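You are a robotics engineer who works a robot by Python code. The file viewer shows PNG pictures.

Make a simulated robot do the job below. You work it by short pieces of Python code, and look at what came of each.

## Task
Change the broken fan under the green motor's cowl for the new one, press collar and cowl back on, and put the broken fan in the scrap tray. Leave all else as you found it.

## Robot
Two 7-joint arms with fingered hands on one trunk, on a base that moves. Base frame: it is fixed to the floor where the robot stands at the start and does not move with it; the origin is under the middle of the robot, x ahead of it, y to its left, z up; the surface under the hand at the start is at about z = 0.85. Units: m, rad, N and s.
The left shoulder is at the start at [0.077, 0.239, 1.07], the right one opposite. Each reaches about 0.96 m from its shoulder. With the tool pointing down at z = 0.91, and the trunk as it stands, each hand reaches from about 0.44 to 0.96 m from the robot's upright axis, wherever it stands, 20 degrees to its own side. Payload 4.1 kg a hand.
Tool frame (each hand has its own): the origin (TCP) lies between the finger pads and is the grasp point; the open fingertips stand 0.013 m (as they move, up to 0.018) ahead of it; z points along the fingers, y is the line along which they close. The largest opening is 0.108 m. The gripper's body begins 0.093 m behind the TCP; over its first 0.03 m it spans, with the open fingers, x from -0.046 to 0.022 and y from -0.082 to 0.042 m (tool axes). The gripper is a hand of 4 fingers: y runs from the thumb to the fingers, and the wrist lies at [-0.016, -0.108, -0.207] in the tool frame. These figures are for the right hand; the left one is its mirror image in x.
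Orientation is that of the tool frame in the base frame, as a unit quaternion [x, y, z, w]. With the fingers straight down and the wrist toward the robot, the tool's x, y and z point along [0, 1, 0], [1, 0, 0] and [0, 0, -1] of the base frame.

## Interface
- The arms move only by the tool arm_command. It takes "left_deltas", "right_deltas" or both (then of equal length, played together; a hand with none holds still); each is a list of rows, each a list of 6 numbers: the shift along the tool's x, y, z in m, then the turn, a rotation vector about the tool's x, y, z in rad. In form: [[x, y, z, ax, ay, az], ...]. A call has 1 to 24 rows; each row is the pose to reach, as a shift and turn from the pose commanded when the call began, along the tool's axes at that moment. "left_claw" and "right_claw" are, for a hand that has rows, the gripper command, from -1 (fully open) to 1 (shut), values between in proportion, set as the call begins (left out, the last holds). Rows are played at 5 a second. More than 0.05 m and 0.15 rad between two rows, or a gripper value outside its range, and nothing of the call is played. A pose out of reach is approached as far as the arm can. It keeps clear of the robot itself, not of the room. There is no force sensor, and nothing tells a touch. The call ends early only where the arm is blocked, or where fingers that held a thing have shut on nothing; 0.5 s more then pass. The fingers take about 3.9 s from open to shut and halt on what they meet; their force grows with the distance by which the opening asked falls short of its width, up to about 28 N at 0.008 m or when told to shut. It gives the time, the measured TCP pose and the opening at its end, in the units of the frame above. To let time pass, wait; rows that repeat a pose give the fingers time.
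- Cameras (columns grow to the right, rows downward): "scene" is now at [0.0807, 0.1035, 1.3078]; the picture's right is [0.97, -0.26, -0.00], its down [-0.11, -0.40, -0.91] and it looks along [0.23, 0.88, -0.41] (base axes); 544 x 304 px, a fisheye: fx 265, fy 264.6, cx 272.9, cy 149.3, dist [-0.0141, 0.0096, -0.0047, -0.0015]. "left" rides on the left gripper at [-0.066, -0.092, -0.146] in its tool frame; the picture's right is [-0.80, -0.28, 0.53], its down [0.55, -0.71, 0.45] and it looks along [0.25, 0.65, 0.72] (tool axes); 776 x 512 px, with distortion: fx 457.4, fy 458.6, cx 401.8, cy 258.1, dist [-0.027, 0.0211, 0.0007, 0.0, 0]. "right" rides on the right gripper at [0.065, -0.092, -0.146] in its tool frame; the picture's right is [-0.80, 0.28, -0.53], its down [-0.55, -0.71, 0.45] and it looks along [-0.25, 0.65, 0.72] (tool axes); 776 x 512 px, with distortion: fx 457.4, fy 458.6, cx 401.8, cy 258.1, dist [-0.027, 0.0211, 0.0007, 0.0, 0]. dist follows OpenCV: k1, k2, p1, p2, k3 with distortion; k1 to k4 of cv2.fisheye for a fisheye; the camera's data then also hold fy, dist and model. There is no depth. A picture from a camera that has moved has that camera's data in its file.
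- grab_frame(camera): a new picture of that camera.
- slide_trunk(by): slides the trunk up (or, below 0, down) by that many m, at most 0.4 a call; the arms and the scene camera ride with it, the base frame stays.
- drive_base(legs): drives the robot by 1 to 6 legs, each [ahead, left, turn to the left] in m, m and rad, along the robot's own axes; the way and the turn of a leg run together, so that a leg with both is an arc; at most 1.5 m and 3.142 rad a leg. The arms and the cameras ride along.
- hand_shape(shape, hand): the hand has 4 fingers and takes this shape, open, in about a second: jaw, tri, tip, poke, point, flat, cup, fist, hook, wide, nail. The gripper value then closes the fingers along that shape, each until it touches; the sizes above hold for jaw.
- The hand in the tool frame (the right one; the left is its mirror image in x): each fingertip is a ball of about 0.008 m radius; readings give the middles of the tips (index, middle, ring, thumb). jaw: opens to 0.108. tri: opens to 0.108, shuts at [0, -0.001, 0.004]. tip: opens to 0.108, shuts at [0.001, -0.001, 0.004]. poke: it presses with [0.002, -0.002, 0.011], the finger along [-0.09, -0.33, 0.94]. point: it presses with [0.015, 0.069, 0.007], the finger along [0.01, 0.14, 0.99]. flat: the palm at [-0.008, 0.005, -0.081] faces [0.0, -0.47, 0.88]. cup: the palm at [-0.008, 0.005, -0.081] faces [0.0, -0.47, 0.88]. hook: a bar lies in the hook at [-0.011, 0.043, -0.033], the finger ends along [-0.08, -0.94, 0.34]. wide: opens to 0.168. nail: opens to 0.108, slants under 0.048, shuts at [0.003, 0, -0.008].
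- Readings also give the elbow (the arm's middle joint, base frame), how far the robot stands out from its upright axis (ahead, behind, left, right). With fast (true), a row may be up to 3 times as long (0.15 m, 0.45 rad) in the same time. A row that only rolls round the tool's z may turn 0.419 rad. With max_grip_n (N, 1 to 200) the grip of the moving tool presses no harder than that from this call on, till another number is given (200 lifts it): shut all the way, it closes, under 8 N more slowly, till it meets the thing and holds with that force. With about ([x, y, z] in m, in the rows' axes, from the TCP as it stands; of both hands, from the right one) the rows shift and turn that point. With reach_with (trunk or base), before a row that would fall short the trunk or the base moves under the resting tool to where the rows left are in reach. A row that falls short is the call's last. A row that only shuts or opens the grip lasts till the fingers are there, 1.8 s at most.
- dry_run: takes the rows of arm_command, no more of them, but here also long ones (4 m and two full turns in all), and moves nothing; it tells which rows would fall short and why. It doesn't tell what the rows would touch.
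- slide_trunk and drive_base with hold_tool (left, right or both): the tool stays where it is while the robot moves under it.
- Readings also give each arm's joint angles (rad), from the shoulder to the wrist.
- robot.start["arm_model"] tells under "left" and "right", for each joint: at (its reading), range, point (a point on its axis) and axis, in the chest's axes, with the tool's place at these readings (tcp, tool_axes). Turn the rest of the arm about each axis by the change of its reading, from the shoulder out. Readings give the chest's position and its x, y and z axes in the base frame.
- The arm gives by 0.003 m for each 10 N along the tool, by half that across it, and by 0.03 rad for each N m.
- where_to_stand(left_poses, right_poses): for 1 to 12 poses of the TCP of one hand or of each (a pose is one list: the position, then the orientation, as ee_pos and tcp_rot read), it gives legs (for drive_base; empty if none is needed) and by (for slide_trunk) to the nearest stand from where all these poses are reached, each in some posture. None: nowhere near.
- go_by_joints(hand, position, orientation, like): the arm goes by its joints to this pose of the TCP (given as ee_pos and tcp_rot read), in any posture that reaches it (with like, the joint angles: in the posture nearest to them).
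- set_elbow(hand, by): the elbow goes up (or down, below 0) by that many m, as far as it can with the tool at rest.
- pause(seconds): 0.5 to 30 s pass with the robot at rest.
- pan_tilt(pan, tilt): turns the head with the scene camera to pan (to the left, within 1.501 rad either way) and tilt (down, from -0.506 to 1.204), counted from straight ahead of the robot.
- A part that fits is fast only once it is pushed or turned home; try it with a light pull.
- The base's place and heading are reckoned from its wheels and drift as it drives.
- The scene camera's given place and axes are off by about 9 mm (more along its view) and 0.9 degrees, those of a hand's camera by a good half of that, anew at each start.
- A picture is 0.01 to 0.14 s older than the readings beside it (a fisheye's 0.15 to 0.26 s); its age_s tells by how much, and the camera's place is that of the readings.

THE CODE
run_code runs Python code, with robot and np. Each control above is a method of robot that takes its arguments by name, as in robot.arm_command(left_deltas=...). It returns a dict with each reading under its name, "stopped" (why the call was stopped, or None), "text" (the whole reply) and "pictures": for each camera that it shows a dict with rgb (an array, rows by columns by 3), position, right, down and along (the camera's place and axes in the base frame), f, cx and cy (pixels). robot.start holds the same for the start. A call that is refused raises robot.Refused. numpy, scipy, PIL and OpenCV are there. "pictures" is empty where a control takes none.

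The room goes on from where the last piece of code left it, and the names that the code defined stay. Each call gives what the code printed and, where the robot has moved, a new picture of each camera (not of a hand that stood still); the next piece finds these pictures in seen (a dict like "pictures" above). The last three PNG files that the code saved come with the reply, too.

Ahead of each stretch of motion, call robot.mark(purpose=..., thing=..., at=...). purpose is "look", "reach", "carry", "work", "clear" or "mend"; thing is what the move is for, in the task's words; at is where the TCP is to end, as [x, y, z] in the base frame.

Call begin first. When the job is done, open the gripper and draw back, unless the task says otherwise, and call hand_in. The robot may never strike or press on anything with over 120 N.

Request:
begin()

```text
The code runs in /workdir/runs/start0.
time_s: 0.0
left_ee_pos: [0.4534, 0.4999, 1.2614]
left_tcp_rot: [0.707, 0.707, -0.001, 0.0]
left_finger_gap: 0.1076
left_shape: jaw
left_fingertips: [[-0.0093, 0.0607, 0.0046], [0.0094, 0.0612, 0.0038], [0.0281, 0.0623, 0.0004], [0.0071, -0.0607, 0.0015]]
left_joint angles: [0.354, 2.039, 0.41, 1.772, 1.974, -1.566, 0.456]
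left_elbow: [0.0767, 0.5751, 1.2597]
right_ee_pos: [0.5844, 0.113, 1.2351]
right_tcp_rot: [0.707, 0.707, -0.002, 0.0]
right_finger_gap: 0.1079
right_shape: jaw
right_fingertips: [[0.0084, 0.0606, 0.0043], [-0.0104, 0.0618, 0.0042], [-0.0278, 0.0624, -0.0004], [-0.0078, -0.0603, 0.0024]]
right_joint angles: [2.161, 0.494, -1.127, 1.096, -1.688, 1.728, -2.08]
right_elbow: [0.3986, -0.2093, 1.3309]
trunk travel left (down, up): [-0.575, 0.365]
robot x, y, heading: [-0.0028, 0.005, -0.002]
stands out: [0.666, 0.289, 0.657, 0.3]
chest position: [0.0034, 0.0027, 1.0686]
chest axes: [[1.0, 0.0, -0.0031], [0.0, 1.0, -0.0023], [0.0031, 0.0023, 1.0]]
head pan, tilt: [1.312, 0.422]
at 0 s; pictures: scene, right, left
```

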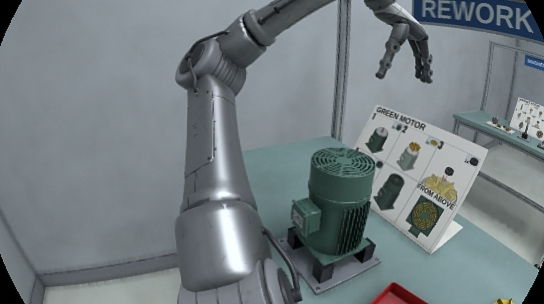

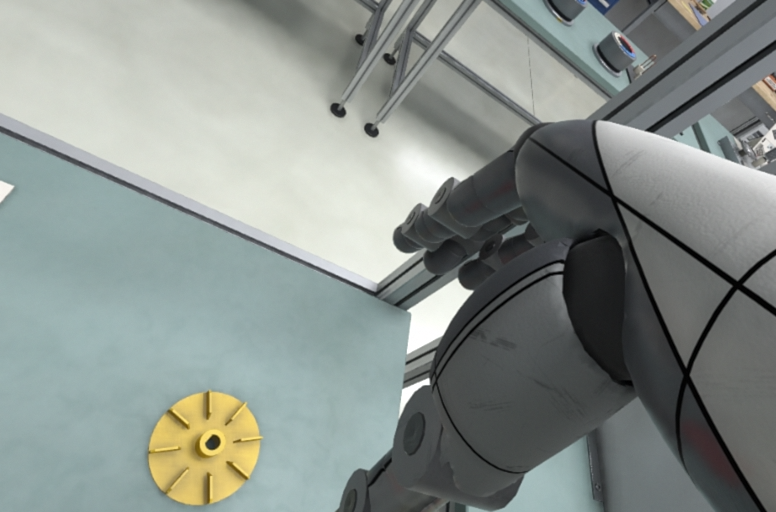

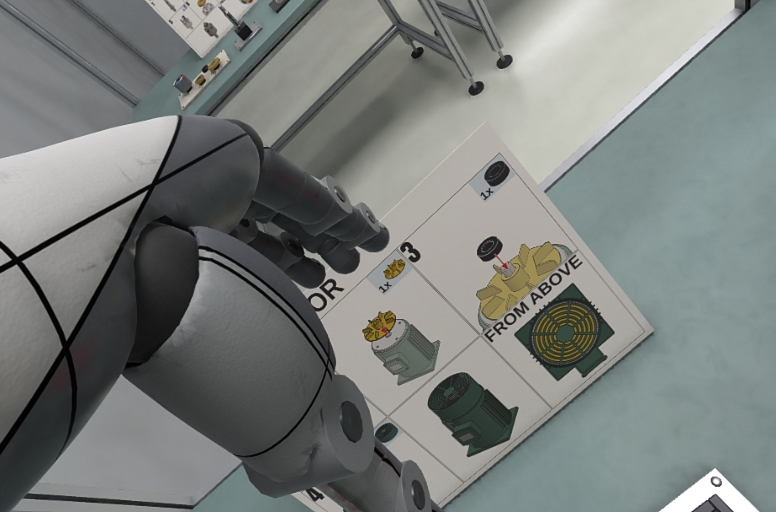

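```python
from PIL import Image
import cv2
print(robot.start.keys())
print(robot.start['arm_model'])
for k,v in robot.start['pictures'].items():
    print(k,{a:(b if a!='rgb' else b.shape) for a,b in v.items()})
P=robot.start['pictures']
Image.fromarray(P['scene']['rgb'][80:304,240:544]).resize((304*4,224*4),Image.LANCZOS).save('a.png')
Image.fromarray(P['left']['rgb'][110:512,280:680]).resize((400*3,402*3),Image.LANCZOS).save('b.png')
print([m for m in dir(robot) if not m.startswith('_')])
```

```text
dict_keys(['stopped', 'text', 'time_s', 'left_ee_pos', 'left_tcp_rot', 'left_finger_gap', 'left_shape', 'left_fingertips', 'left_joint angles', 'left_elbow', 'right_ee_pos', 'right_tcp_rot', 'right_finger_gap', 'right_shape', 'right_fingertips', 'right_joint angles', 'right_elbow', 'trunk travel left (down, up)', 'robot x, y, heading', 'stands out', 'chest position', 'chest axes', 'head pan, tilt', 'pictures', 'arm_model'])
{'left': {'at': [0.35483, 2.03767, 0.41085, 1.77186, 1.97309, -1.56486, 0.45518], 'range': [[-1.15192, 2.96706], [-0.40143, 2.56563], [-2.56563, 2.56563], [0.03491, 2.51327], [-2.86234, 2.86234], [-2.00713, 2.00713], [-3.00197, 3.00197]], 'point': [[0.0666, 0.1632, 0.0009], [0.0742, 0.2364, 0.0024], [0.0674, 0.3392, 0.0532], [0.0743, 0.5706, 0.1918], [0.1529, 0.55, 0.2663], [0.3368, 0.5093, 0.4047], [0.3702, 0.5095, 0.3609]], 'axis': [[0.0009, -0.9547, -0.2977], [0.9367, -0.1034, 0.3346], [0.0591, -0.895, -0.4421], [0.6906, 0.3565, -0.6293], [-0.7181, 0.4414, -0.538], [-0.3495, -0.8973, -0.2697], [-0.6061, -0.0029, 0.7954]], 'slides': [False, False, False, False, False, False, False], 'tcp': [0.4462, 0.4939, 0.1983], 'tool_axes': [[-0.0001, 1.0, 0.0036], [1.0, 0.0001, 0.0054], [0.0054, 0.0036, -1.0]]}, 'right': {'at': [2.16002, 0.49445, -1.12818, 1.09642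, -1.68773, 1.72735, -2.08008], 'range': [[-1.15192, 2.96706], [-0.40143, 2.56563], [-2.56563, 2.56563], [0.03491, 2.51327], [-2.86234, 2.86234], [-2.00713, 2.00713], [-3.00197, 3.00197]], 'point': [[0.0666, -0.1681, 0.0001], [0.0846, -0.2318, 0.0324], [0.1781, -0.2346, 0.099], [0.3933, -0.2103, 0.2601], [0.4479, -0.1342, 0.3182], [0.4674, 0.0909, 0.3778], [0.5008, 0.0911, 0.3341]], 'axis': [[-0.0009, -0.956, 0.2933], [0.5583, -0.2439, -0.793], [0.8138, -0.0248, 0.5806], [-0.5735, -0.195, 0.7957], [0.2886, 0.8609, 0.419], [-0.6945, 0.4894, -0.5274], [0.606, 0.0029, -0.7954]], 'slides': [False, False, False, False, False, False, False], 'tcp': [0.5768, 0.1079, 0.1715], 'tool_axes': [[-0.0001, 1.0, 0.0036], [1.0, 0.0001, 0.0053], [0.0053, 0.0036, -1.0]]}}
scene {'position': array([0.0807, 0.1035, 1.3078]), 'right': array([ 0.9668, -0.2554, -0.0025]), 'down': array([-0.1075, -0.3981, -0.911 ]), 'along': array([ 0.2317,  0.8811, -0.4124]), 'f': 265.0, 'cx': 272.9, 'cy': 149.3, 'fy': 264.6, 'dist': array([-0.0141,  0.0096, -0.0047, -0.0015]), 'model': 'fisheye', 'age_s': 0.188, 'rgb': (304, 544, 3)}
right {'position': array([0.4944, 0.1808, 1.3807]), 'right': array([ 0.2836, -0.7971,  0.5332]), 'down': array([-0.706 , -0.5498, -0.4466]), 'along': array([ 0.649 , -0.2498, -0.7186]), 'f': 457.4, 'cx': 401.8, 'cy': 258.1, 'fy': 458.6, 'dist': array([-0.027 ,  0.0211,  0.0007,  0.    ,  0.    ]), 'model': 'radial', 'age_s': 0.041, 'rgb': (512, 776, 3)}
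left {'position': array([0.3618, 0.4353, 1.4072]), 'right': array([-0.2826, -0.798 , -0.5324]), 'down': array([-0.7064,  0.5486, -0.4474]), 'along': array([ 0.649 ,  0.2496, -0.7187]), 'f': 457.4, 'cx': 401.8, 'cy': 258.1, 'fy': 458.6, 'dist': array([-0.027 ,  0.0211,  0.0007,  0.    ,  0.    ]), 'model': 'radial', 'age_s': 0.028, 'rgb': (512, 776, 3)}
['Refused', 'start']
at 0 s; pictures: a.png, b.png
```

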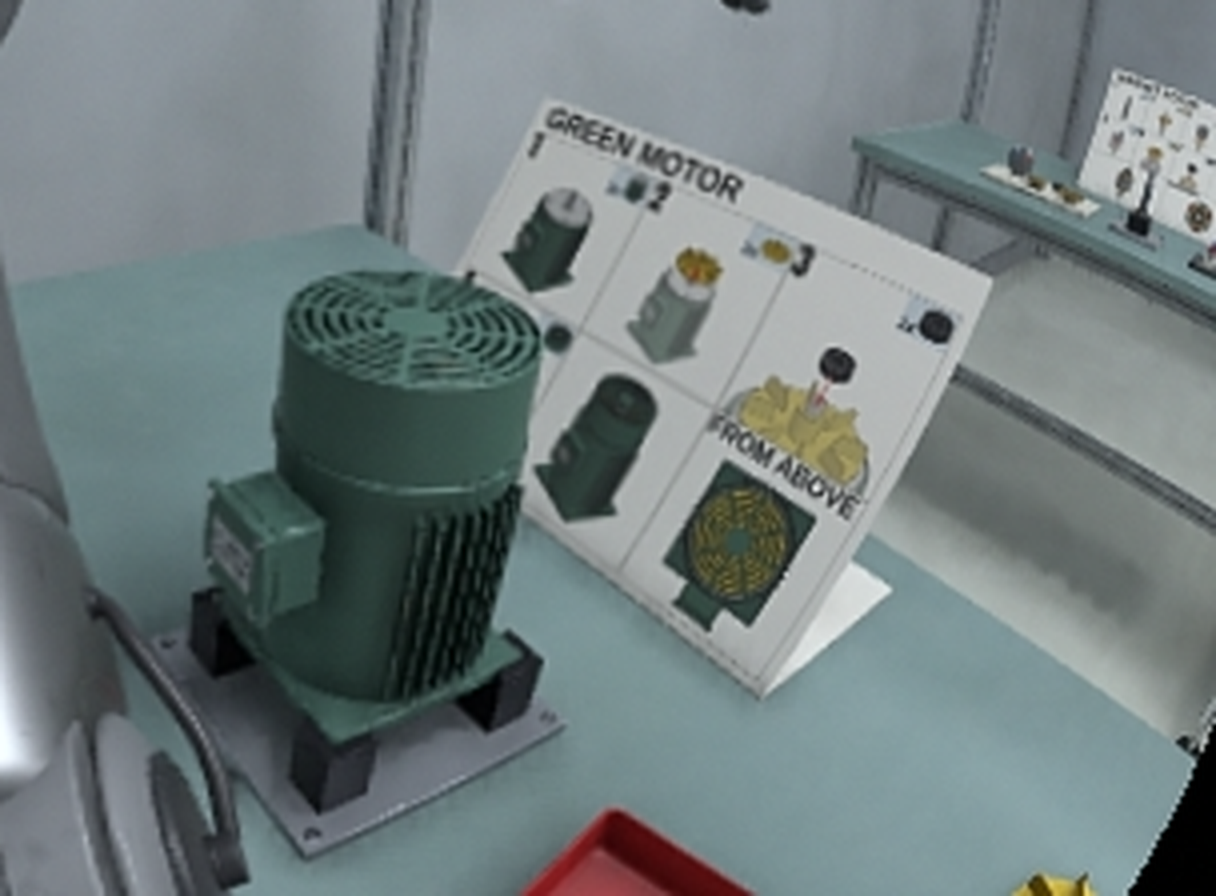

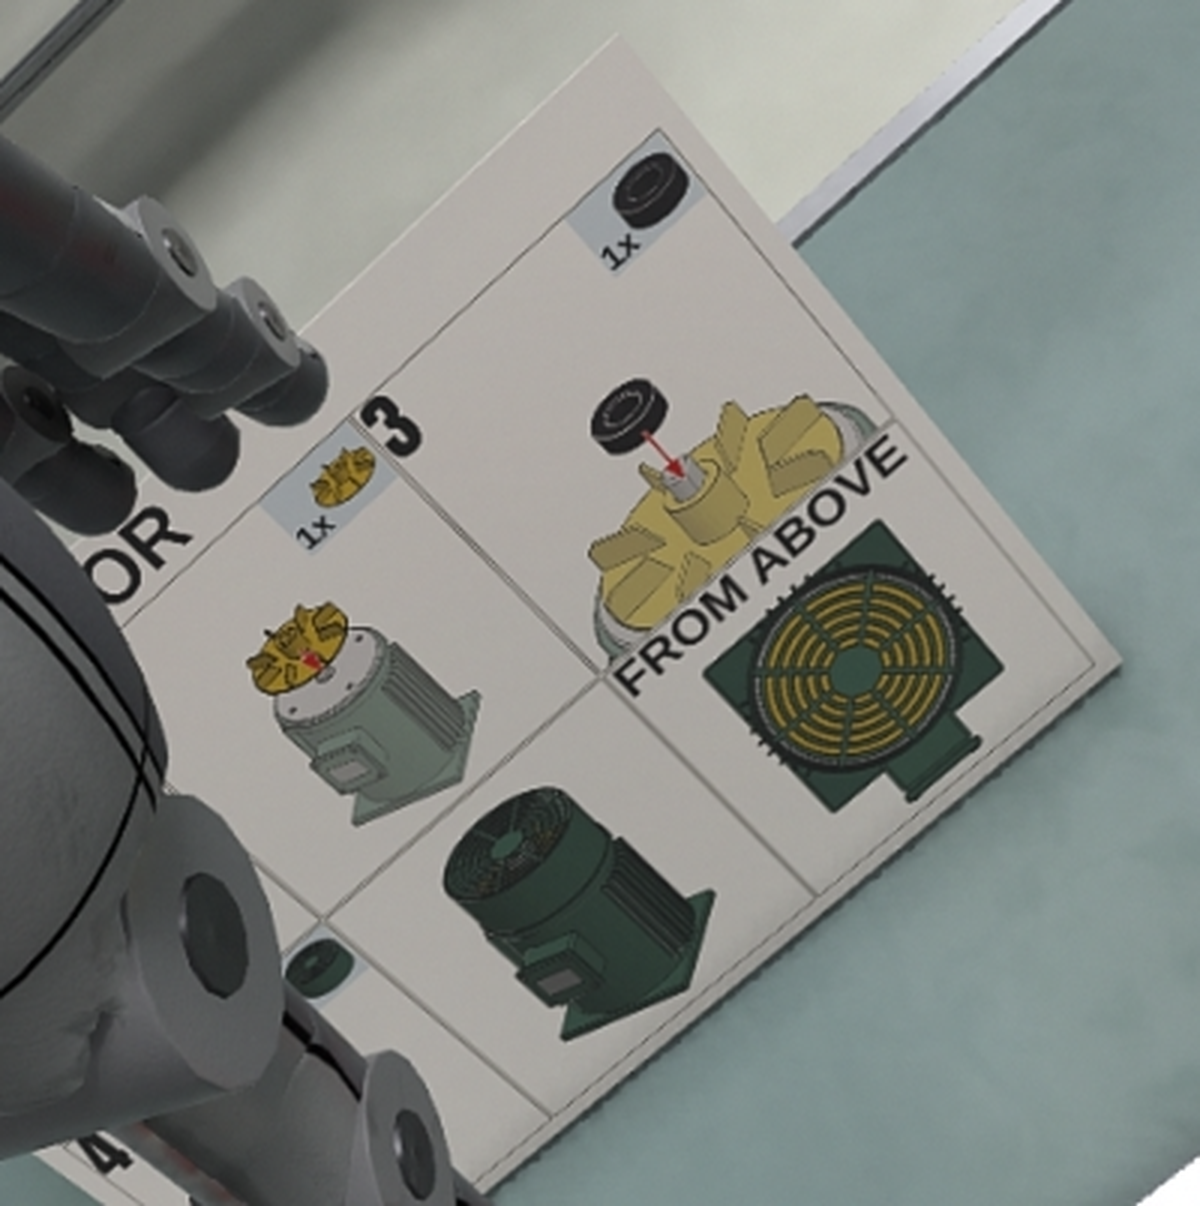

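```python
from scipy.spatial.transform import Rotation as Rot
def K(p): return np.array([[p['f'],0,p['cx']],[0,p.get('fy',p['f']),p['cy']],[0,0,1.]])
def Rc(p): return np.stack([p['right'],p['down'],p['along']],1)
def ray(p,uv):
    uv=np.array(uv,float).reshape(-1,1,2)
    if p['model']=='fisheye': n=cv2.fisheye.undistortPoints(uv,K(p),np.array(p['dist'],float))
    else: n=cv2.undistortPoints(uv,K(p),np.array(p['dist'],float))
    n=n.reshape(-1,2); d=np.c_[n,np.ones(len(n))]@Rc(p).T
    return d/np.linalg.norm(d,axis=1,keepdims=True)
def onz(p,uv,z):
    d=ray(p,uv); o=np.array(p['position']); return o+d*((z-o[2])/d[:,2])[:,None]
def proj(p,X):
    X=np.array(X,float).reshape(-1,3); c=(X-p['position'])@Rc(p)
    c=c.reshape(-1,1,3)
    if p['model']=='fisheye': uv,_=cv2.fisheye.projectPoints(c,np.zeros(3),np.zeros(3),K(p),np.array(p['dist'],float))
    else: uv,_=cv2.projectPoints(c,np.zeros(3),np.zeros(3),K(p),np.array(p['dist'],float))
    return uv.reshape(-1,2)
def tri(obs):
    A=np.zeros((3,3));b=np.zeros(3)
    for p,uv in obs:
        d=ray(p,uv)[0];M=np.eye(3)-np.outer(d,d);A+=M;b+=M@p['position']
    X=np.linalg.solve(A,b)
    return X,[np.round(proj(p,X)[0]-uv,1) for p,uv in obs]
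def crop(p,x0,y0,x1,y1,s,name,pts=None,grid=True):
    im=p['rgb'] if isinstance(p,dict) else p
    c=cv2.resize(im[y0:y1,x0:x1],None,fx=s,fy=s,interpolation=cv2.INTER_CUBIC).copy()
    if grid:
        st=10 if s>=6 else 20 if s>=3 else 50
        for x in range((x0//st+1)*st,x1,st):
            X=int((x-x0+.5)*s);cv2.line(c,(X,0),(X,8),(255,0,0),1);cv2.putText(c,str(x),(X-12,20),0,.4,(255,0,0),1)
        for y in range((y0//st+1)*st,y1,st):
            Y=int((y-y0+.5)*s);cv2.line(c,(0,Y),(8,Y),(255,0,0),1);cv2.putText(c,str(y),(10,Y+4),0,.4,(255,0,0),1)
    if pts is not None:
        for u,v in pts:
            if abs(u)<5000 and abs(v)<5000: cv2.circle(c,(int((u-x0+.5)*s),int((v-y0+.5)*s)),1,(255,0,255),-1)
    Image.fromarray(c).save(name)
np.set_printoptions(precision=4,suppress=True,linewidth=160)
P0=robot.start['pictures']
print(onz(P0['right'],[[205,448]],0.855))
print(onz(P0['scene'],[[317,294],[381,262],[430,254],[393,283]],0.85))
print(onz(P0['left'],[[716,468],[654,332]],0.85))
robot.mark(purpose="look",thing="green motor, scrap tray and new fan",at=[0.4534,0.4999,1.2614])
r=robot.pan_tilt(pan=0.65,tilt=0.75)
print(r['text'])
```

```text
[[0.6019 0.1189 0.855 ]]
[[0.2435 0.3787 0.85  ]
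 [0.4172 0.4077 0.85  ]
 [0.5521 0.3732 0.85  ]
 [0.4087 0.3417 0.85  ]]
[[0.4168 0.4137 0.85  ]
 [0.5555 0.3818 0.85  ]]
time_s: 1.4
left_ee_pos: [0.4535, 0.4995, 1.2614]
left_tcp_rot: [0.707, 0.707, -0.001, 0.0]
left_finger_gap: 0.1076
left_shape: jaw
left_fingertips: [[-0.0093, 0.0607, 0.0046], [0.0094, 0.0612, 0.0038], [0.0281, 0.0623, 0.0004], [0.0071, -0.0607, 0.0015]]
left_joint angles: [0.354, 2.039, 0.41, 1.772, 1.976, -1.564, 0.456]
left_elbow: [0.0729, 0.5729, 1.2597]
right_ee_pos: [0.5843, 0.1126, 1.2353]
right_tcp_rot: [0.707, 0.707, -0.002, 0.0]
right_finger_gap: 0.1079
right_shape: jaw
right_fingertips: [[0.0084, 0.0606, 0.0043], [-0.0104, 0.0618, 0.0042], [-0.0278, 0.0624, -0.0004], [-0.0078, -0.0603, 0.0024]]
right_joint angles: [2.161, 0.494, -1.127, 1.096, -1.688, 1.728, -2.082]
right_elbow: [0.3986, -0.2093, 1.3309]
trunk travel left (down, up): [-0.575, 0.365]
robot x, y, heading: [-0.0028, 0.005, -0.002]
stands out: [0.666, 0.289, 0.657, 0.3]
chest position: [0.0034, 0.0026, 1.0686]
chest axes: [[1.0, 0.0, -0.0031], [0.0, 1.0, -0.0023], [0.0031, 0.0023, 1.0]]
head pan, tilt: [0.649, 0.752]
at 1 s; pictures: scene
```

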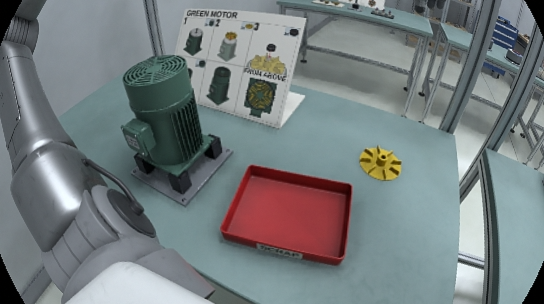

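```python
S1=seen['scene']
print({a:b for a,b in S1.items() if a!='rgb'})
crop(S1,100,40,250,215,6,'a.png')
crop(P0['scene'],270,135,400,304,6,'b.png')
crop(P0['right'],135,378,275,512,7,'c.png')
```

```text
{'position': array([0.1274, 0.0587, 1.2752]), 'right': array([ 0.6053, -0.796 , -0.0001]), 'down': array([-0.5457, -0.4149, -0.7281]), 'along': array([ 0.5795,  0.4407, -0.6855]), 'f': 265.0, 'cx': 272.9, 'cy': 149.3, 'fy': 264.6, 'dist': array([-0.0141,  0.0096, -0.0047, -0.0015]), 'model': 'fisheye', 'age_s': 0.167}
at 1 s; pictures: a.png, b.png, c.png
```

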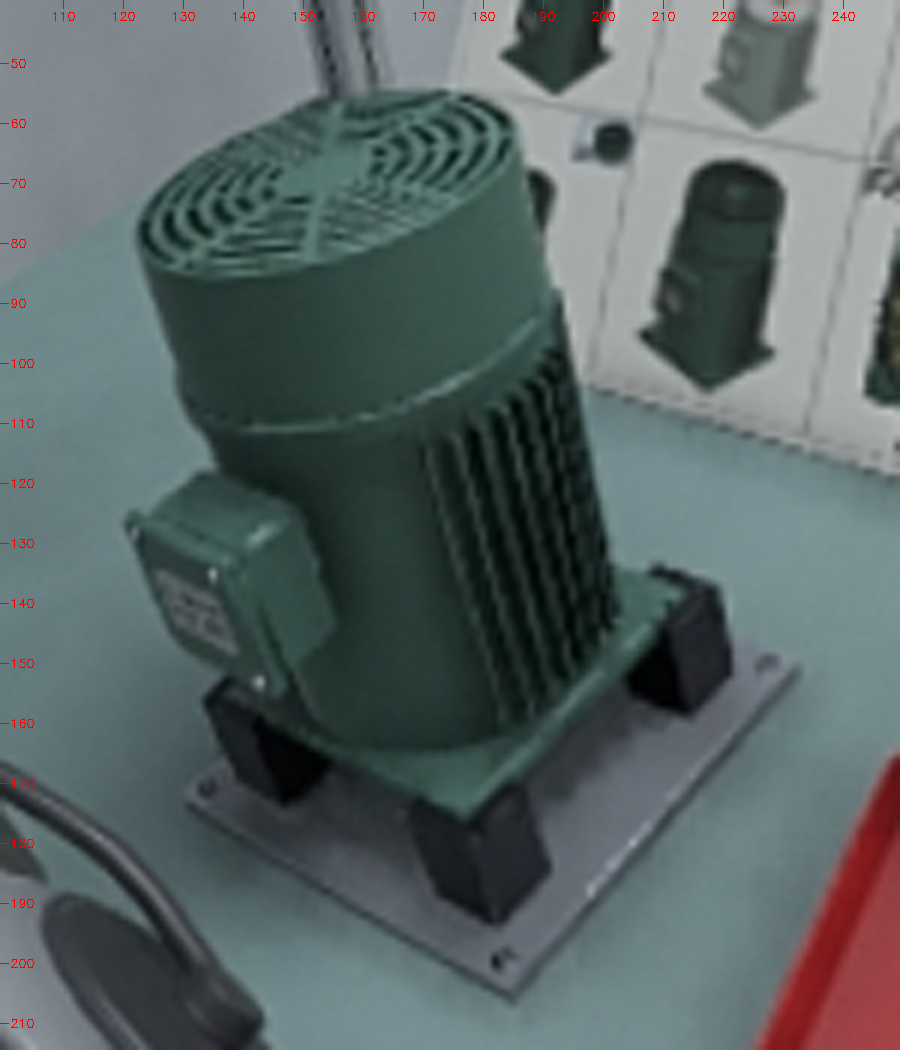

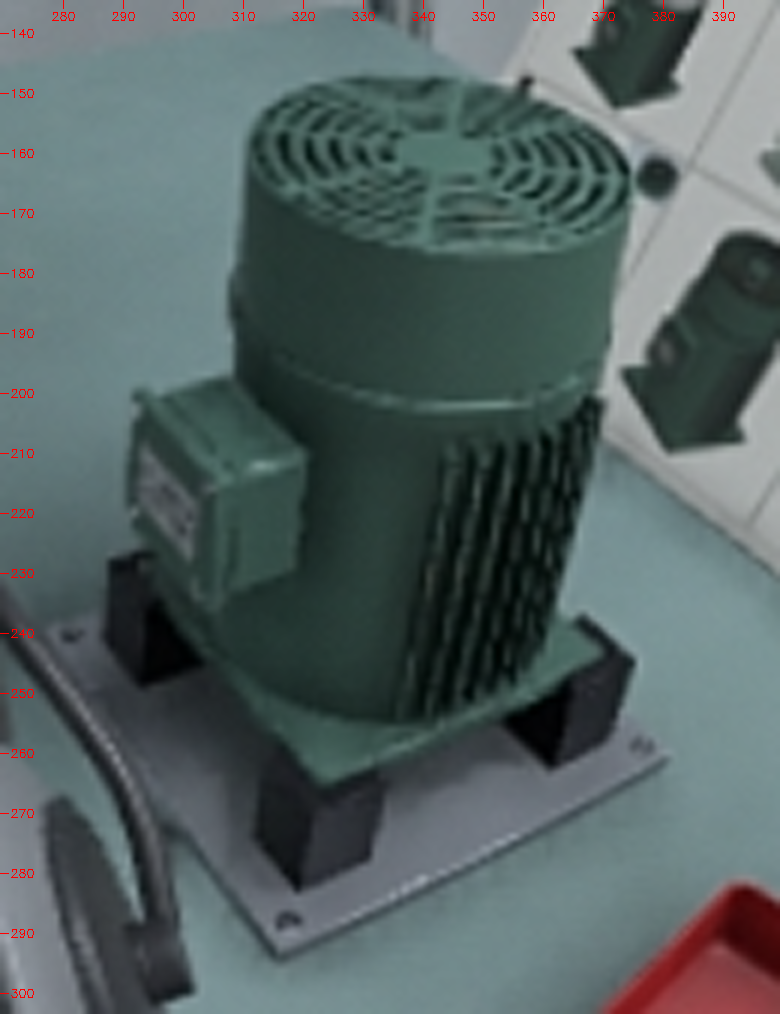

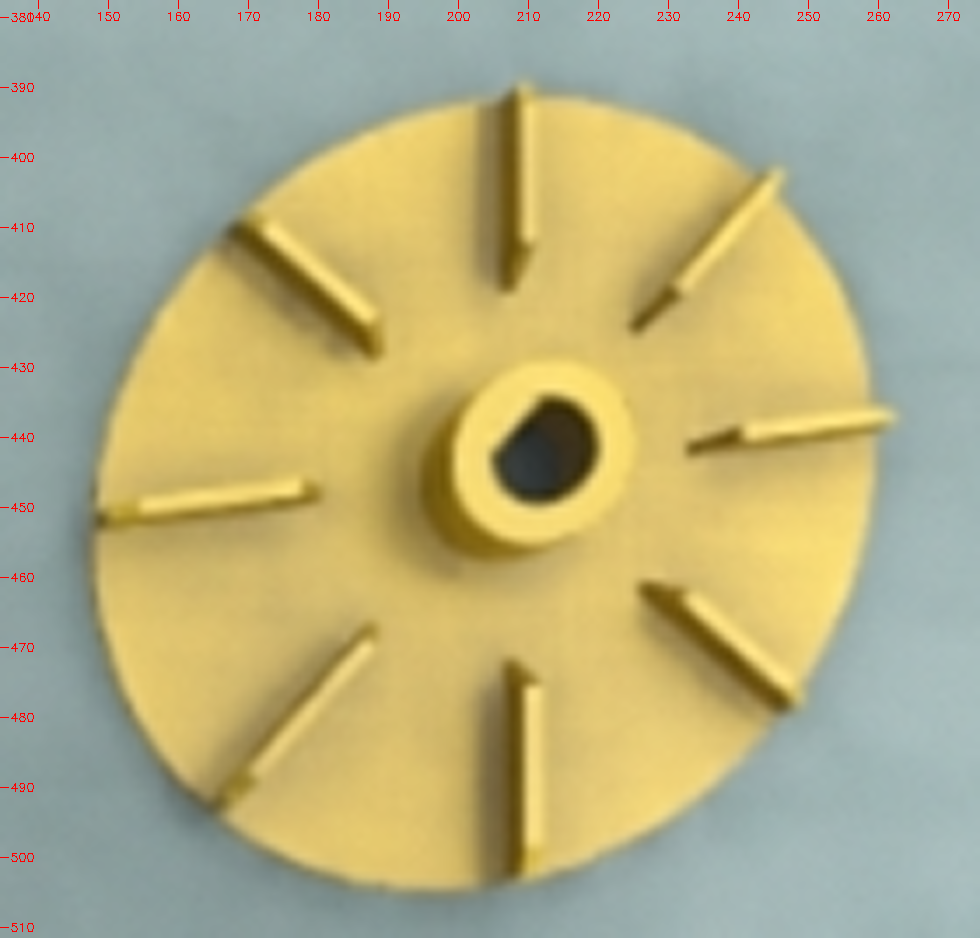

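```python
from scipy.optimize import least_squares
S0=P0['scene']
print('plate',onz(S1,[[185,206],[233,151],[130,173.5]],0.853),onz(S0,[[316,294],[381,261.5],[277,239]],0.853))
print(tri([(S0,[343,160]),(S1,[154,68.5])]))
print('corner',tri([(S0,[381,261.5]),(S1,[233,151]),(P0['left'],[716,468])]))
print('card corner',tri([(S0,[430.5,254]),(S1,[279,128]),(P0['left'],[654,332])]))
crop(S1,340,130,420,195,10,'a.png')
crop(S1,210,150,370,280,6,'b.png')
def circ(c,r,z,n=72):
    a=np.linspace(0,2*np.pi,n,endpoint=False);return np.c_[c[0]+r*np.cos(a),c[1]+r*np.sin(a),np.full(n,z)]
def fitc(X):
    A=np.c_[2*X[:,0],2*X[:,1],np.ones(len(X))];s=np.linalg.lstsq(A,(X[:,:2]**2).sum(1),rcond=None)[0]
    r=np.sqrt(s[2]+s[0]**2+s[1]**2);return s[:2],r,np.std(np.linalg.norm(X[:,:2]-s[:2],axis=1))
c1=np.array([[137,235],[160,272],[230,278],[320,265],[420,232],[490,185],[518,135],[490,98],[420,89],[330,98],[240,132],[170,182]])/6+[100,40]-.5
c0=np.array([[248,150],[280,198],[350,235],[430,251],[520,253],[600,230],[632,185],[600,130],[520,92],[420,75],[330,82],[270,110]])/6+[270,135]-.5
for z in [1.06,1.08,1.09,1.1,1.11,1.12]:
    print(z,fitc(onz(S1,c1,z)),fitc(onz(S0,c0,z)))
f=np.array([[95,520],[130,700],[250,840],[430,892],[640,835],[820,660],[877,450],[840,270],[700,135],[560,97],[350,145],[160,325]])/7+[135,378]-.5
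print(fitc(onz(P0['right'],f,0.853)))
```

```text
plate [[0.2482 0.3694 0.853 ]
 [0.4235 0.4005 0.853 ]
 [0.2156 0.5466 0.853 ]] [[0.2405 0.3776 0.853 ]
 [0.4159 0.4071 0.853 ]
 [0.2104 0.5596 0.853 ]]
(array([0.3626, 0.5598, 1.0505]), [array([ 0.5, -0.6]), array([-0.3,  0.7])])
corner (array([0.4221, 0.4104, 0.8459]), [array([0.7, 0.3]), array([-3.1,  0.8]), array([-0.5, -6.6])])
card corner (array([0.5635, 0.3775, 0.8405]), [array([0.2, 0.1]), array([-2.2,  0.8]), array([ 0.2, -4.8])])
1.06 (array([0.3551, 0.5427]), np.float64(0.07261013791372499), np.float64(0.0020664677795538783)) (array([0.3492, 0.5389]), np.float64(0.06987956348661235), np.float64(0.0006699019744910096))
1.08 (array([0.334 , 0.4978]), np.float64(0.06586198383252355), np.float64(0.0018744168706734132)) (array([0.3276, 0.5038]), np.float64(0.06423956643361801), np.float64(0.0006158340185191481))
1.09 (array([0.3234, 0.4753]), np.float64(0.06248790679192152), np.float64(0.0017783914162331814)) (array([0.3167, 0.4862]), np.float64(0.06141956790711698), np.float64(0.0005888000405332425))
1.1 (array([0.3128, 0.4528]), np.float64(0.05911382975132442), np.float64(0.0016823659617929442)) (array([0.3059, 0.4686]), np.float64(0.05859956938062134), np.float64(0.0005617660625473255))
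1.11 (array([0.3022, 0.4303]), np.float64(0.055739752710723456), np.float64(0.0015863405073526982)) (array([0.295, 0.451]), np.float64(0.055779570854123675), np.float64(0.0005347320845614028))
1.12 (array([0.2916, 0.4078]), np.float64(0.052365675670120786), np.float64(0.0014903150529124538)) (array([0.2842, 0.4335]), np.float64(0.05295957232762526), np.float64(0.0005076981065754965))
(array([0.606 , 0.1178]), np.float64(0.05415825251772853), np.float64(0.00036066475435629977))
at 1 s; pictures: a.png, b.png
```

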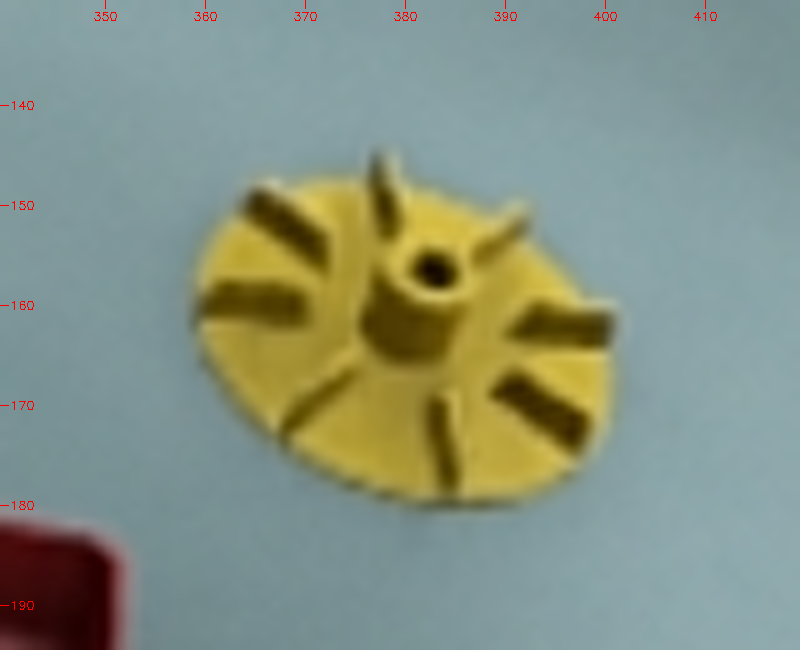

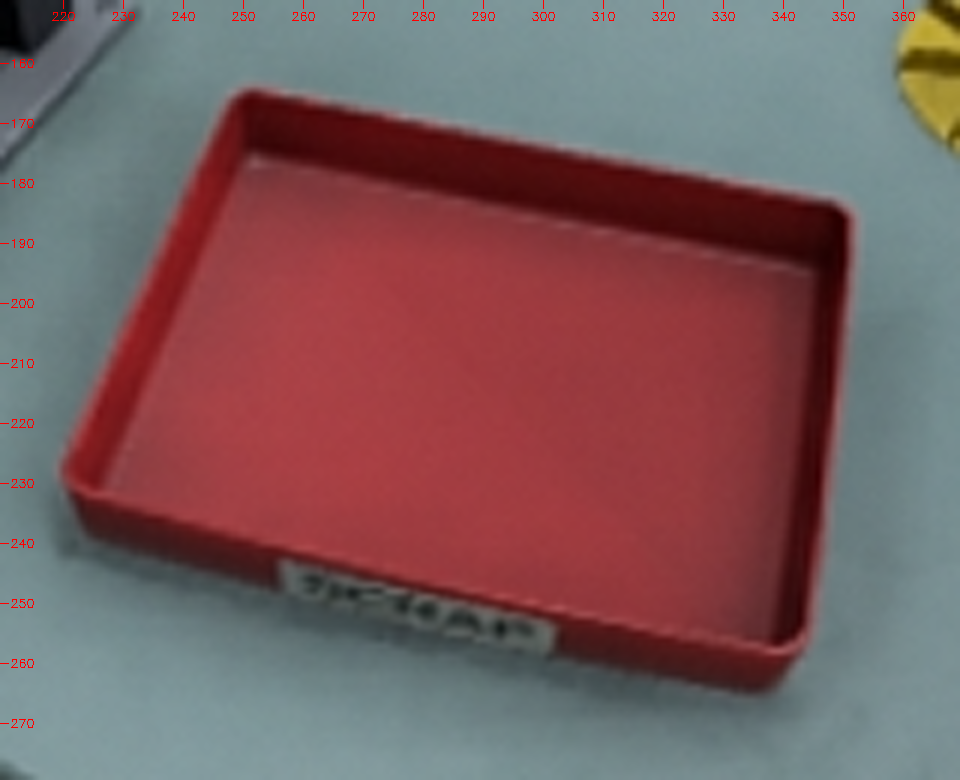

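```python
crop(S0,350,0,450,95,9,'a.png')
def topview(p,z,x0,x1,y0,y1,res,name=None,g=0.1):
    xs=np.arange(x1,x0,-res);ys=np.arange(y1,y0,-res)
    X,Y=np.meshgrid(xs,ys,indexing='ij');Pw=np.c_[X.ravel(),Y.ravel(),np.full(X.size,z)]
    c=(Pw-p['position'])@Rc(p);ok=c[:,2]>0.01
    x=c[:,0]/np.maximum(c[:,2],.01);y=c[:,1]/np.maximum(c[:,2],.01);r2=x*x+y*y;d=p['dist']
    if p['model']=='fisheye':
        r=np.sqrt(r2)+1e-9;t=np.arctan(r);s=t*(1+d[0]*t**2+d[1]*t**4+d[2]*t**6+d[3]*t**8)/r;xd=x*s;yd=y*s
    else:
        s=1+d[0]*r2+d[1]*r2**2;xd=x*s+2*d[2]*x*y;yd=y*s+d[2]*(r2+2*y*y)
    u=np.where(ok,xd*p['f']+p['cx'],-1).reshape(X.shape).astype('f4');v=(yd*p['fy']+p['cy']).reshape(X.shape).astype('f4')
    im=cv2.remap(p['rgb'],u,v,cv2.INTER_CUBIC)
    if name:
        o=im.copy()
        for x in np.arange(np.ceil(x0/g)*g,x1,g):
            i=int((x1-x)/res);cv2.line(o,(0,i),(o.shape[1],i),(255,255,0),1);cv2.putText(o,'x%.3f'%x,(2,i-2),0,.4,(255,0,0),1)
        for y in np.arange(np.ceil(y0/g)*g,y1,g):
            j=int((y1-y)/res);cv2.line(o,(j,0),(j,o.shape[0]),(255,255,0),1);cv2.putText(o,'y%.3f'%y,(j+2,12),0,.4,(255,0,0),1)
        Image.fromarray(cv2.addWeighted(o,.5,im,.5,0)).save(name)
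    return im
topview(S1,0.85,-0.1,1.0,-0.3,1.0,0.0013,'b.png');topview(S0,0.85,-0.1,1.0,-0.1,1.2,0.0013,'c.png')
def Rdown(yaw): return Rot.from_euler('z',yaw)*Rot.from_matrix(np.array([[0,1,0],[1,0,0],[0,0,-1.]]))
def pose(p,yaw): return [float(x) for x in list(p)+list(Rdown(np.radians(yaw)).as_quat())]
for yaw in [-45,-20,0,20,45,70,90]:
    a=robot.where_to_stand(left_poses=[pose([0.32,0.48,1.05],yaw),pose([0.32,0.48,1.17],yaw)])
    b=robot.where_to_stand(right_poses=[pose([0.32,0.48,1.05],yaw),pose([0.32,0.48,1.14],yaw)])
    print(yaw,a['text'],'|',b['text'])
```

```text
-45 legs: []
by: 0.0 | legs: [[-0.075, 0.3, 0.0]]
by: 0.0
-20 legs: []
by: 0.0 | legs: [[0.0, 0.3, 0.0]]
by: 0.0
0 legs: []
by: 0.0 | legs: [[-0.075, 0.225, 0.0]]
by: 0.0
20 legs: []
by: 0.0 | legs: [[0.0, 0.225, 0.0]]
by: 0.0
45 legs: []
by: 0.0 | legs: [[-0.075, 0.15, 0.0]]
by: 0.0
70 legs: []
by: 0.0 | legs: [[0.0, 0.15, 0.0]]
by: 0.0
90 legs: []
by: 0.0 | legs: [[0.0, 0.15, 0.0]]
by: 0.0
at 1 s; pictures: scene, a.png, b.png, c.png
```

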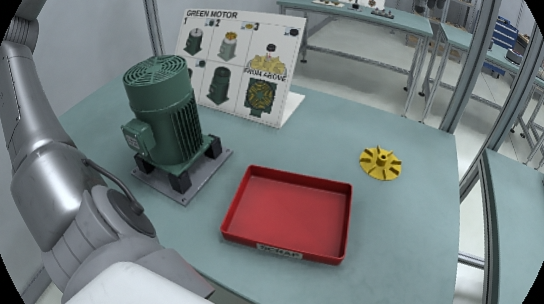

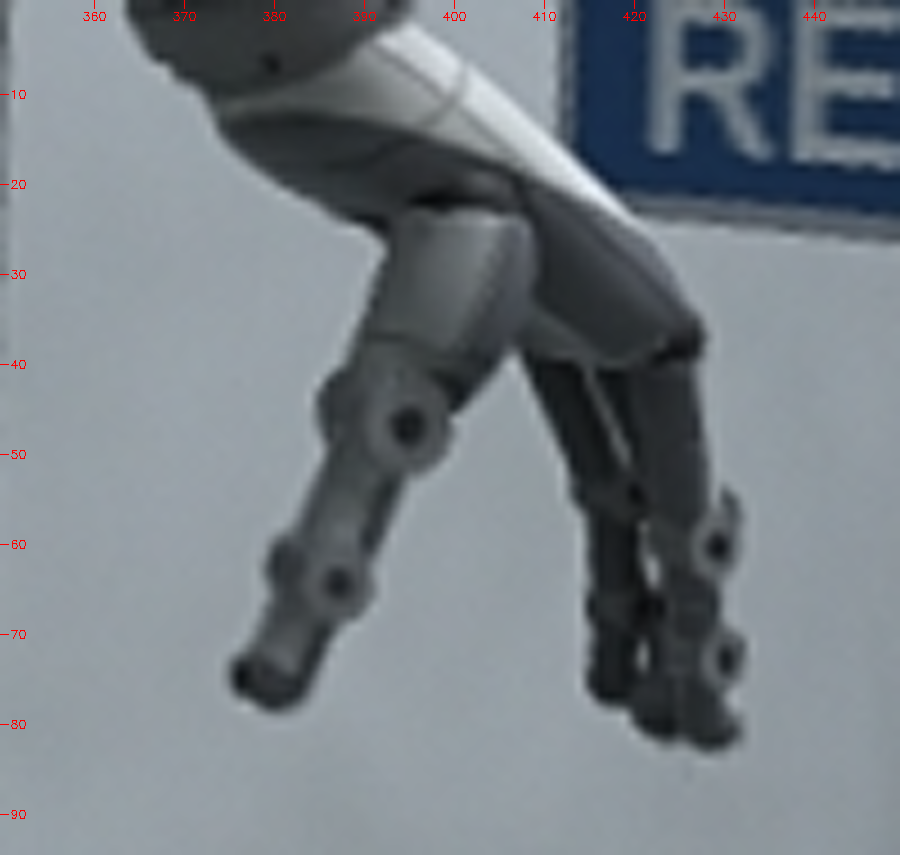

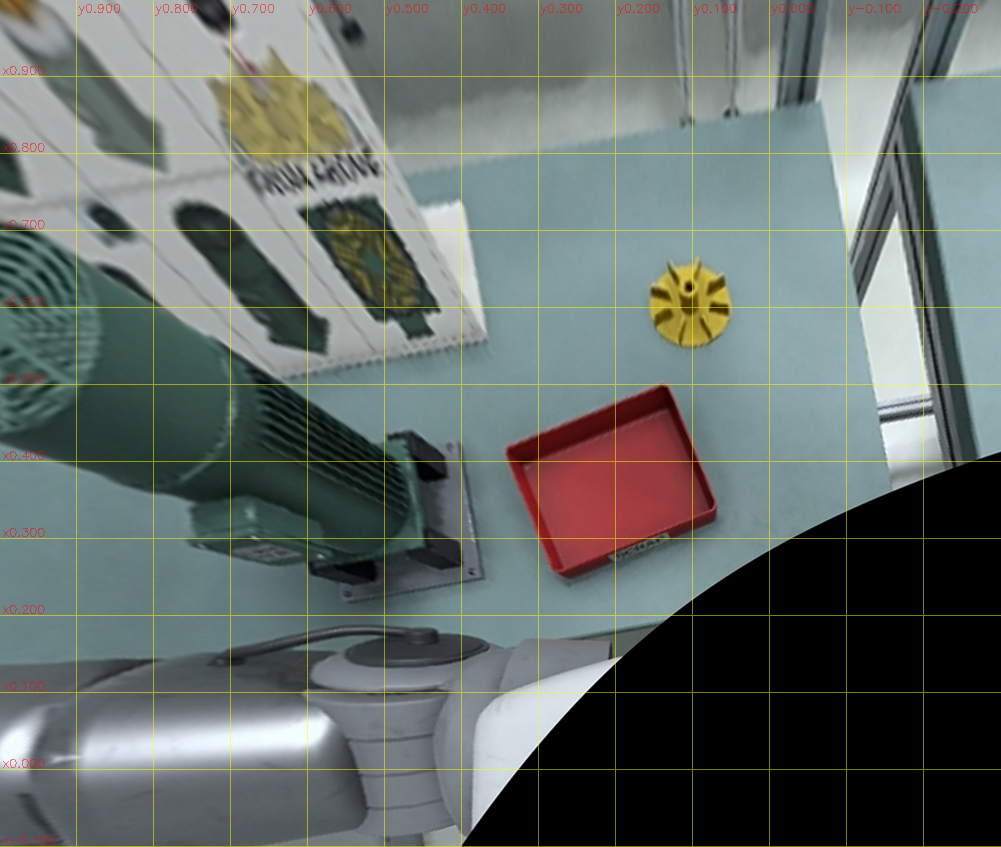

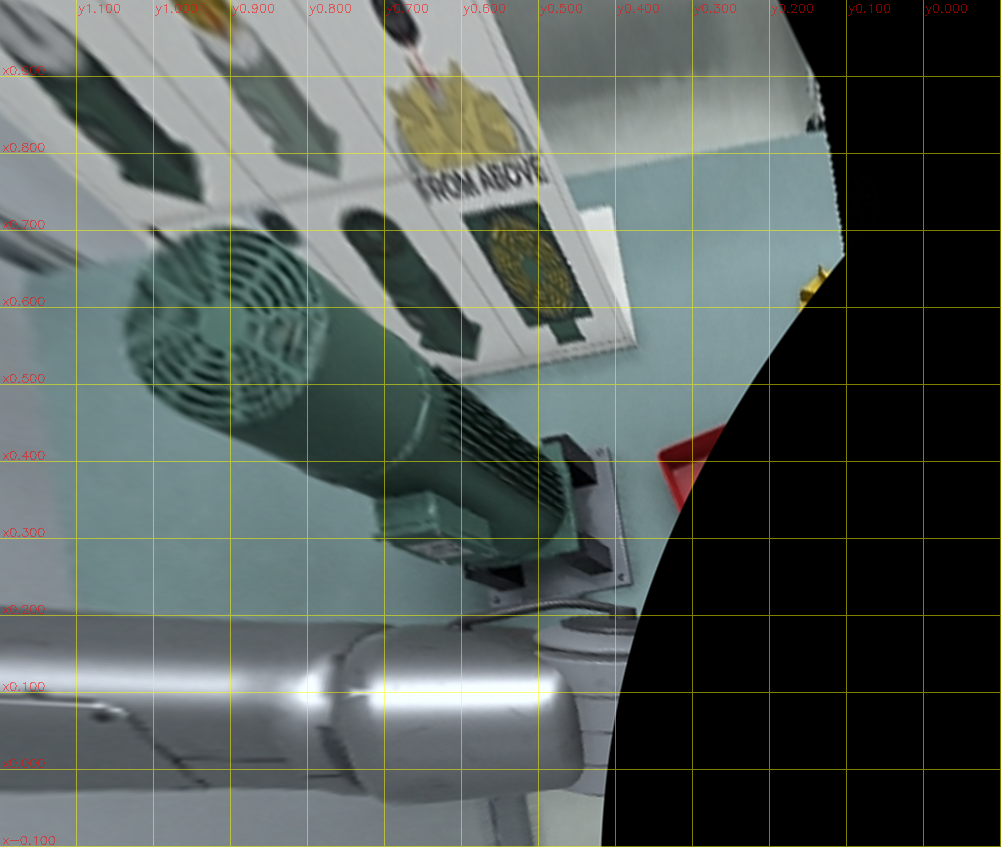

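```python
AM=robot.start['arm_model']
st=r
def fk(q,h='left',st_=None,pts=False):
    s=st_ or st;m=AM[h];R=np.eye(3);t=np.zeros(3);J=[]
    for i in range(7):
        a=np.array(m['axis'][i]);a/=np.linalg.norm(a);p=np.array(m['point'][i])
        J.append(R@p+t)
        Ri=Rot.from_rotvec(a*(q[i]-m['at'][i])).as_matrix();ti=p-Ri@p
        t=R@ti+t;R=R@Ri
    C=np.array(s['chest axes']).T;c=np.array(s['chest position'])
    T=C@(R@np.array(m['tcp'])+t)+c;A=C@R@np.array(m['tool_axes']).T
    if pts: return T,A,np.array(J)@C.T+c
    return T,A
print(fk(st['left_joint angles'],pts=True))
rg=np.array(AM['left']['range'])
def ik(p,R,q0,h='left',w=0.01):
    mid=rg.mean(1);half=(rg[:,1]-rg[:,0])/2
    def f(q):
        T,A=fk(q,h);return np.r_[(T-p)*10,Rot.from_matrix(A@R.as_matrix().T).as_rotvec()*3,w*(q-q0),0.05*((q-mid)/half)**6]
    s=least_squares(f,np.clip(q0,rg[:,0]+1e-3,rg[:,1]-1e-3),bounds=(rg[:,0],rg[:,1]));return s.x,np.linalg.norm(s.fun[:6])
q0=np.array(st['left_joint angles'])
for nm,p in [('motor',[.32,.48,1.06]),('motorhi',[.32,.48,1.16]),('cowlspot',[.31,.72,.89]),('collarspot',[.5,.31,.86]),('tray',[.37,.21,.875]),('fan',[.606,.118,.868])]:
    for yaw in [-60,-40,-20,0,20,45,70]:
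        q,e=ik(np.array(p),Rdown(np.radians(yaw)),q0)
        print(nm,yaw,np.round(q,2),round(e,3),'marg',np.round(np.minimum(q-rg[:,0],rg[:,1]-q).min(),2),'elbow',np.round(fk(q,pts=True)[2][3],2))
```

```text
(array([0.4502, 0.4964, 1.264 ]), array([[ 0.0001,  1.    ,  0.0003],
       [ 1.    , -0.    , -0.0003],
       [-0.0003,  0.0003, -1.    ]]), array([[0.07  , 0.1658, 1.0689],
       [0.0776, 0.239 , 1.0702],
       [0.0709, 0.3419, 1.1209],
       [0.0782, 0.5734, 1.2593],
       [0.1572, 0.553 , 1.3334],
       [0.3418, 0.5126, 1.4709],
       [0.375 , 0.5126, 1.4269]]))
motor -60 [-0.56  1.46  1.28  2.12  2.32 -1.66 -0.46] 0.0 marg 0.35 elbow [-0.    0.62  1.07]
motor -40 [-0.57  1.39  1.35  2.25  2.14 -1.6  -0.12] 0.0 marg 0.27 elbow [-0.02  0.61  1.05]
motor -20 [-0.6   1.36  1.4   2.37  1.96 -1.58  0.25] 0.001 marg 0.14 elbow [-0.03  0.61  1.05]
motor 0 [-0.66  1.37  1.43  2.48  1.78 -1.61  0.62] 0.004 marg 0.03 elbow [-0.03  0.61  1.06]
motor 20 [-0.86  1.45  1.53  2.51  1.65 -1.63  0.98] 0.133 marg 0.0 elbow [-0.04  0.61  1.1 ]
motor 45 [-0.92  1.59  1.55  2.51  1.59 -1.83  1.47] 0.265 marg 0.0 elbow [-0.01  0.61  1.14]
motor 70 [ 0.63  2.57 -0.43  2.51  1.83 -1.31  1.83] 0.342 marg 0.0 elbow [-0.03  0.47  1.36]
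motorhi -60 [-0.57  1.64  1.46  1.91  2.44 -1.78 -0.39] 0.001 marg 0.23 elbow [0.03 0.62 1.14]
motorhi -40 [-0.58  1.58  1.53  2.04  2.27 -1.72 -0.05] 0.001 marg 0.29 elbow [0.02 0.62 1.12]
motorhi -20 [-0.61  1.56  1.59  2.16  2.09 -1.71  0.29] 0.0 marg 0.3 elbow [0.01 0.62 1.12]
motorhi 0 [-0.67  1.57  1.66  2.27  1.94 -1.75  0.65] 0.001 marg 0.24 elbow [0.   0.62 1.12]
motorhi 20 [ 1.64  2.37 -0.88  2.42  1.93 -1.52  0.88] 0.002 marg 0.1 elbow [-0.07  0.56  1.2 ]
motorhi 45 [ 1.32  2.36 -0.61  2.46  1.87 -1.62  1.35] 0.003 marg 0.05 elbow [-0.06  0.55  1.25]
motorhi 70 [ 0.94  2.38 -0.31  2.43  1.91 -1.75  1.8 ] 0.003 marg 0.08 elbow [-0.04  0.52  1.3 ]
cowlspot -60 [-0.64  1.46  0.83  1.43  2.15 -1.67 -1.34] 0.0 marg 0.34 elbow [-0.    0.62  1.07]
cowlspot -40 [-0.62  1.3   0.95  1.6   1.95 -1.58 -0.95] 0.0 marg 0.43 elbow [-0.03  0.61  1.02]
cowlspot -20 [-0.59  1.17  1.02  1.77  1.72 -1.5  -0.57] 0.0 marg 0.51 elbow [-0.05  0.59  0.98]
cowlspot 0 [-0.57  1.08  1.03  1.93  1.47 -1.46 -0.19] 0.0 marg 0.55 elbow [-0.07  0.58  0.95]
cowlspot 20 [-0.57  1.04  0.99  2.05  1.21 -1.45  0.21] 0.0 marg 0.46 elbow [-0.07  0.57  0.93]
cowlspot 45 [-0.61  1.07  0.89  2.15  0.93 -1.51  0.73] 0.0 marg 0.36 elbow [-0.07  0.58  0.94]
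cowlspot 70 [-0.7   1.21  0.79  2.18  0.81 -1.63  1.3 ] 0.0 marg 0.34 elbow [-0.07  0.59  0.99]
collarspot -60 [ 0.36  1.29 -0.19  2.29  1.6  -1.22 -0.17] 0.001 marg 0.23 elbow [0.18 0.6  0.98]
collarspot -40 [ 0.29  1.24 -0.16  2.4   1.29 -1.26  0.27] 0.002 marg 0.12 elbow [0.17 0.59 0.96]
collarspot -20 [ 0.3   1.2  -0.22  2.48  1.   -1.38  0.69] 0.003 marg 0.03 elbow [0.18 0.59 0.95]
collarspot 0 [ 0.35  0.76 -0.13  2.51  0.67 -1.94  0.79] 0.022 marg 0.0 elbow [0.22 0.49 0.82]
collarspot 20 [-0.91  2.41  0.54  2.47  0.72 -0.96  2.15] 0.003 marg 0.04 elbow [0.24 0.51 1.27]
collarspot 45 [-1.02  2.51  0.76  2.45  1.02 -1.25  2.45] 0.004 marg 0.05 elbow [0.27 0.48 1.27]
collarspot 70 [-1.15  2.57  1.    2.36  1.33 -1.49  2.72] 0.057 marg 0.0 elbow [0.3  0.47 1.25]
tray -60 [ 0.37  0.95 -0.01  2.51  1.59 -1.62  0.11] 0.687 marg 0.0 elbow [0.22 0.54 0.88]
tray -40 [-0.46  2.57  0.27  2.51  2.86  0.04 -0.66] 0.619 marg 0.0 elbow [0.2  0.45 1.36]
tray -20 [-0.45  2.57 -0.12  2.51 -0.57 -0.26  2.77] 0.465 marg 0.0 elbow [0.19 0.46 1.35]
tray 0 [-1.15  2.45  0.97  2.51  0.96 -0.95  1.77] 1.057 marg 0.0 elbow [0.27 0.51 1.25]
tray 20 [-1.15  2.57  1.14  2.51  1.22 -1.28  2.1 ] 1.041 marg 0.0 elbow [0.3  0.47 1.26]
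tray 45 [-1.15  2.57  1.26  2.51  1.47 -1.49  2.45] 0.923 marg 0.0 elbow [0.3  0.47 1.26]
tray 70 [-1.15  2.57  1.32  2.51  1.7  -1.62  2.83] 0.77 marg 0.0 elbow [0.3  0.47 1.26]
fan -60 [-1.15  2.57  1.04  2.11  1.62 -0.29  0.24] 0.576 marg 0.0 elbow [0.3  0.47 1.25]
fan -40 [-1.15  2.57  0.96  2.15  1.   -0.36  1.09] 0.53 marg 0.0 elbow [0.3  0.47 1.25]
fan -20 [-1.15  2.57  0.97  2.21  0.82 -0.57  1.54] 0.601 marg 0.0 elbow [0.3  0.47 1.25]
fan 0 [-1.15  2.57  1.01  2.26  0.84 -0.8   1.83] 0.766 marg 0.0 elbow [0.3  0.47 1.25]
fan 20 [-1.15  2.57  1.06  2.3   0.95 -1.    2.07] 0.992 marg 0.0 elbow [0.3  0.47 1.25]
fan 45 [-1.15  2.57  1.14  2.31  1.15 -1.19  2.36] 1.308 marg 0.0 elbow [0.3  0.47 1.25]
fan 70 [-1.15  2.57  1.21  2.29  1.39 -1.34  2.65] 1.613 marg 0.0 elbow [0.3  0.47 1.26]
at 1 s; pictures: none, as the robot has not moved
```

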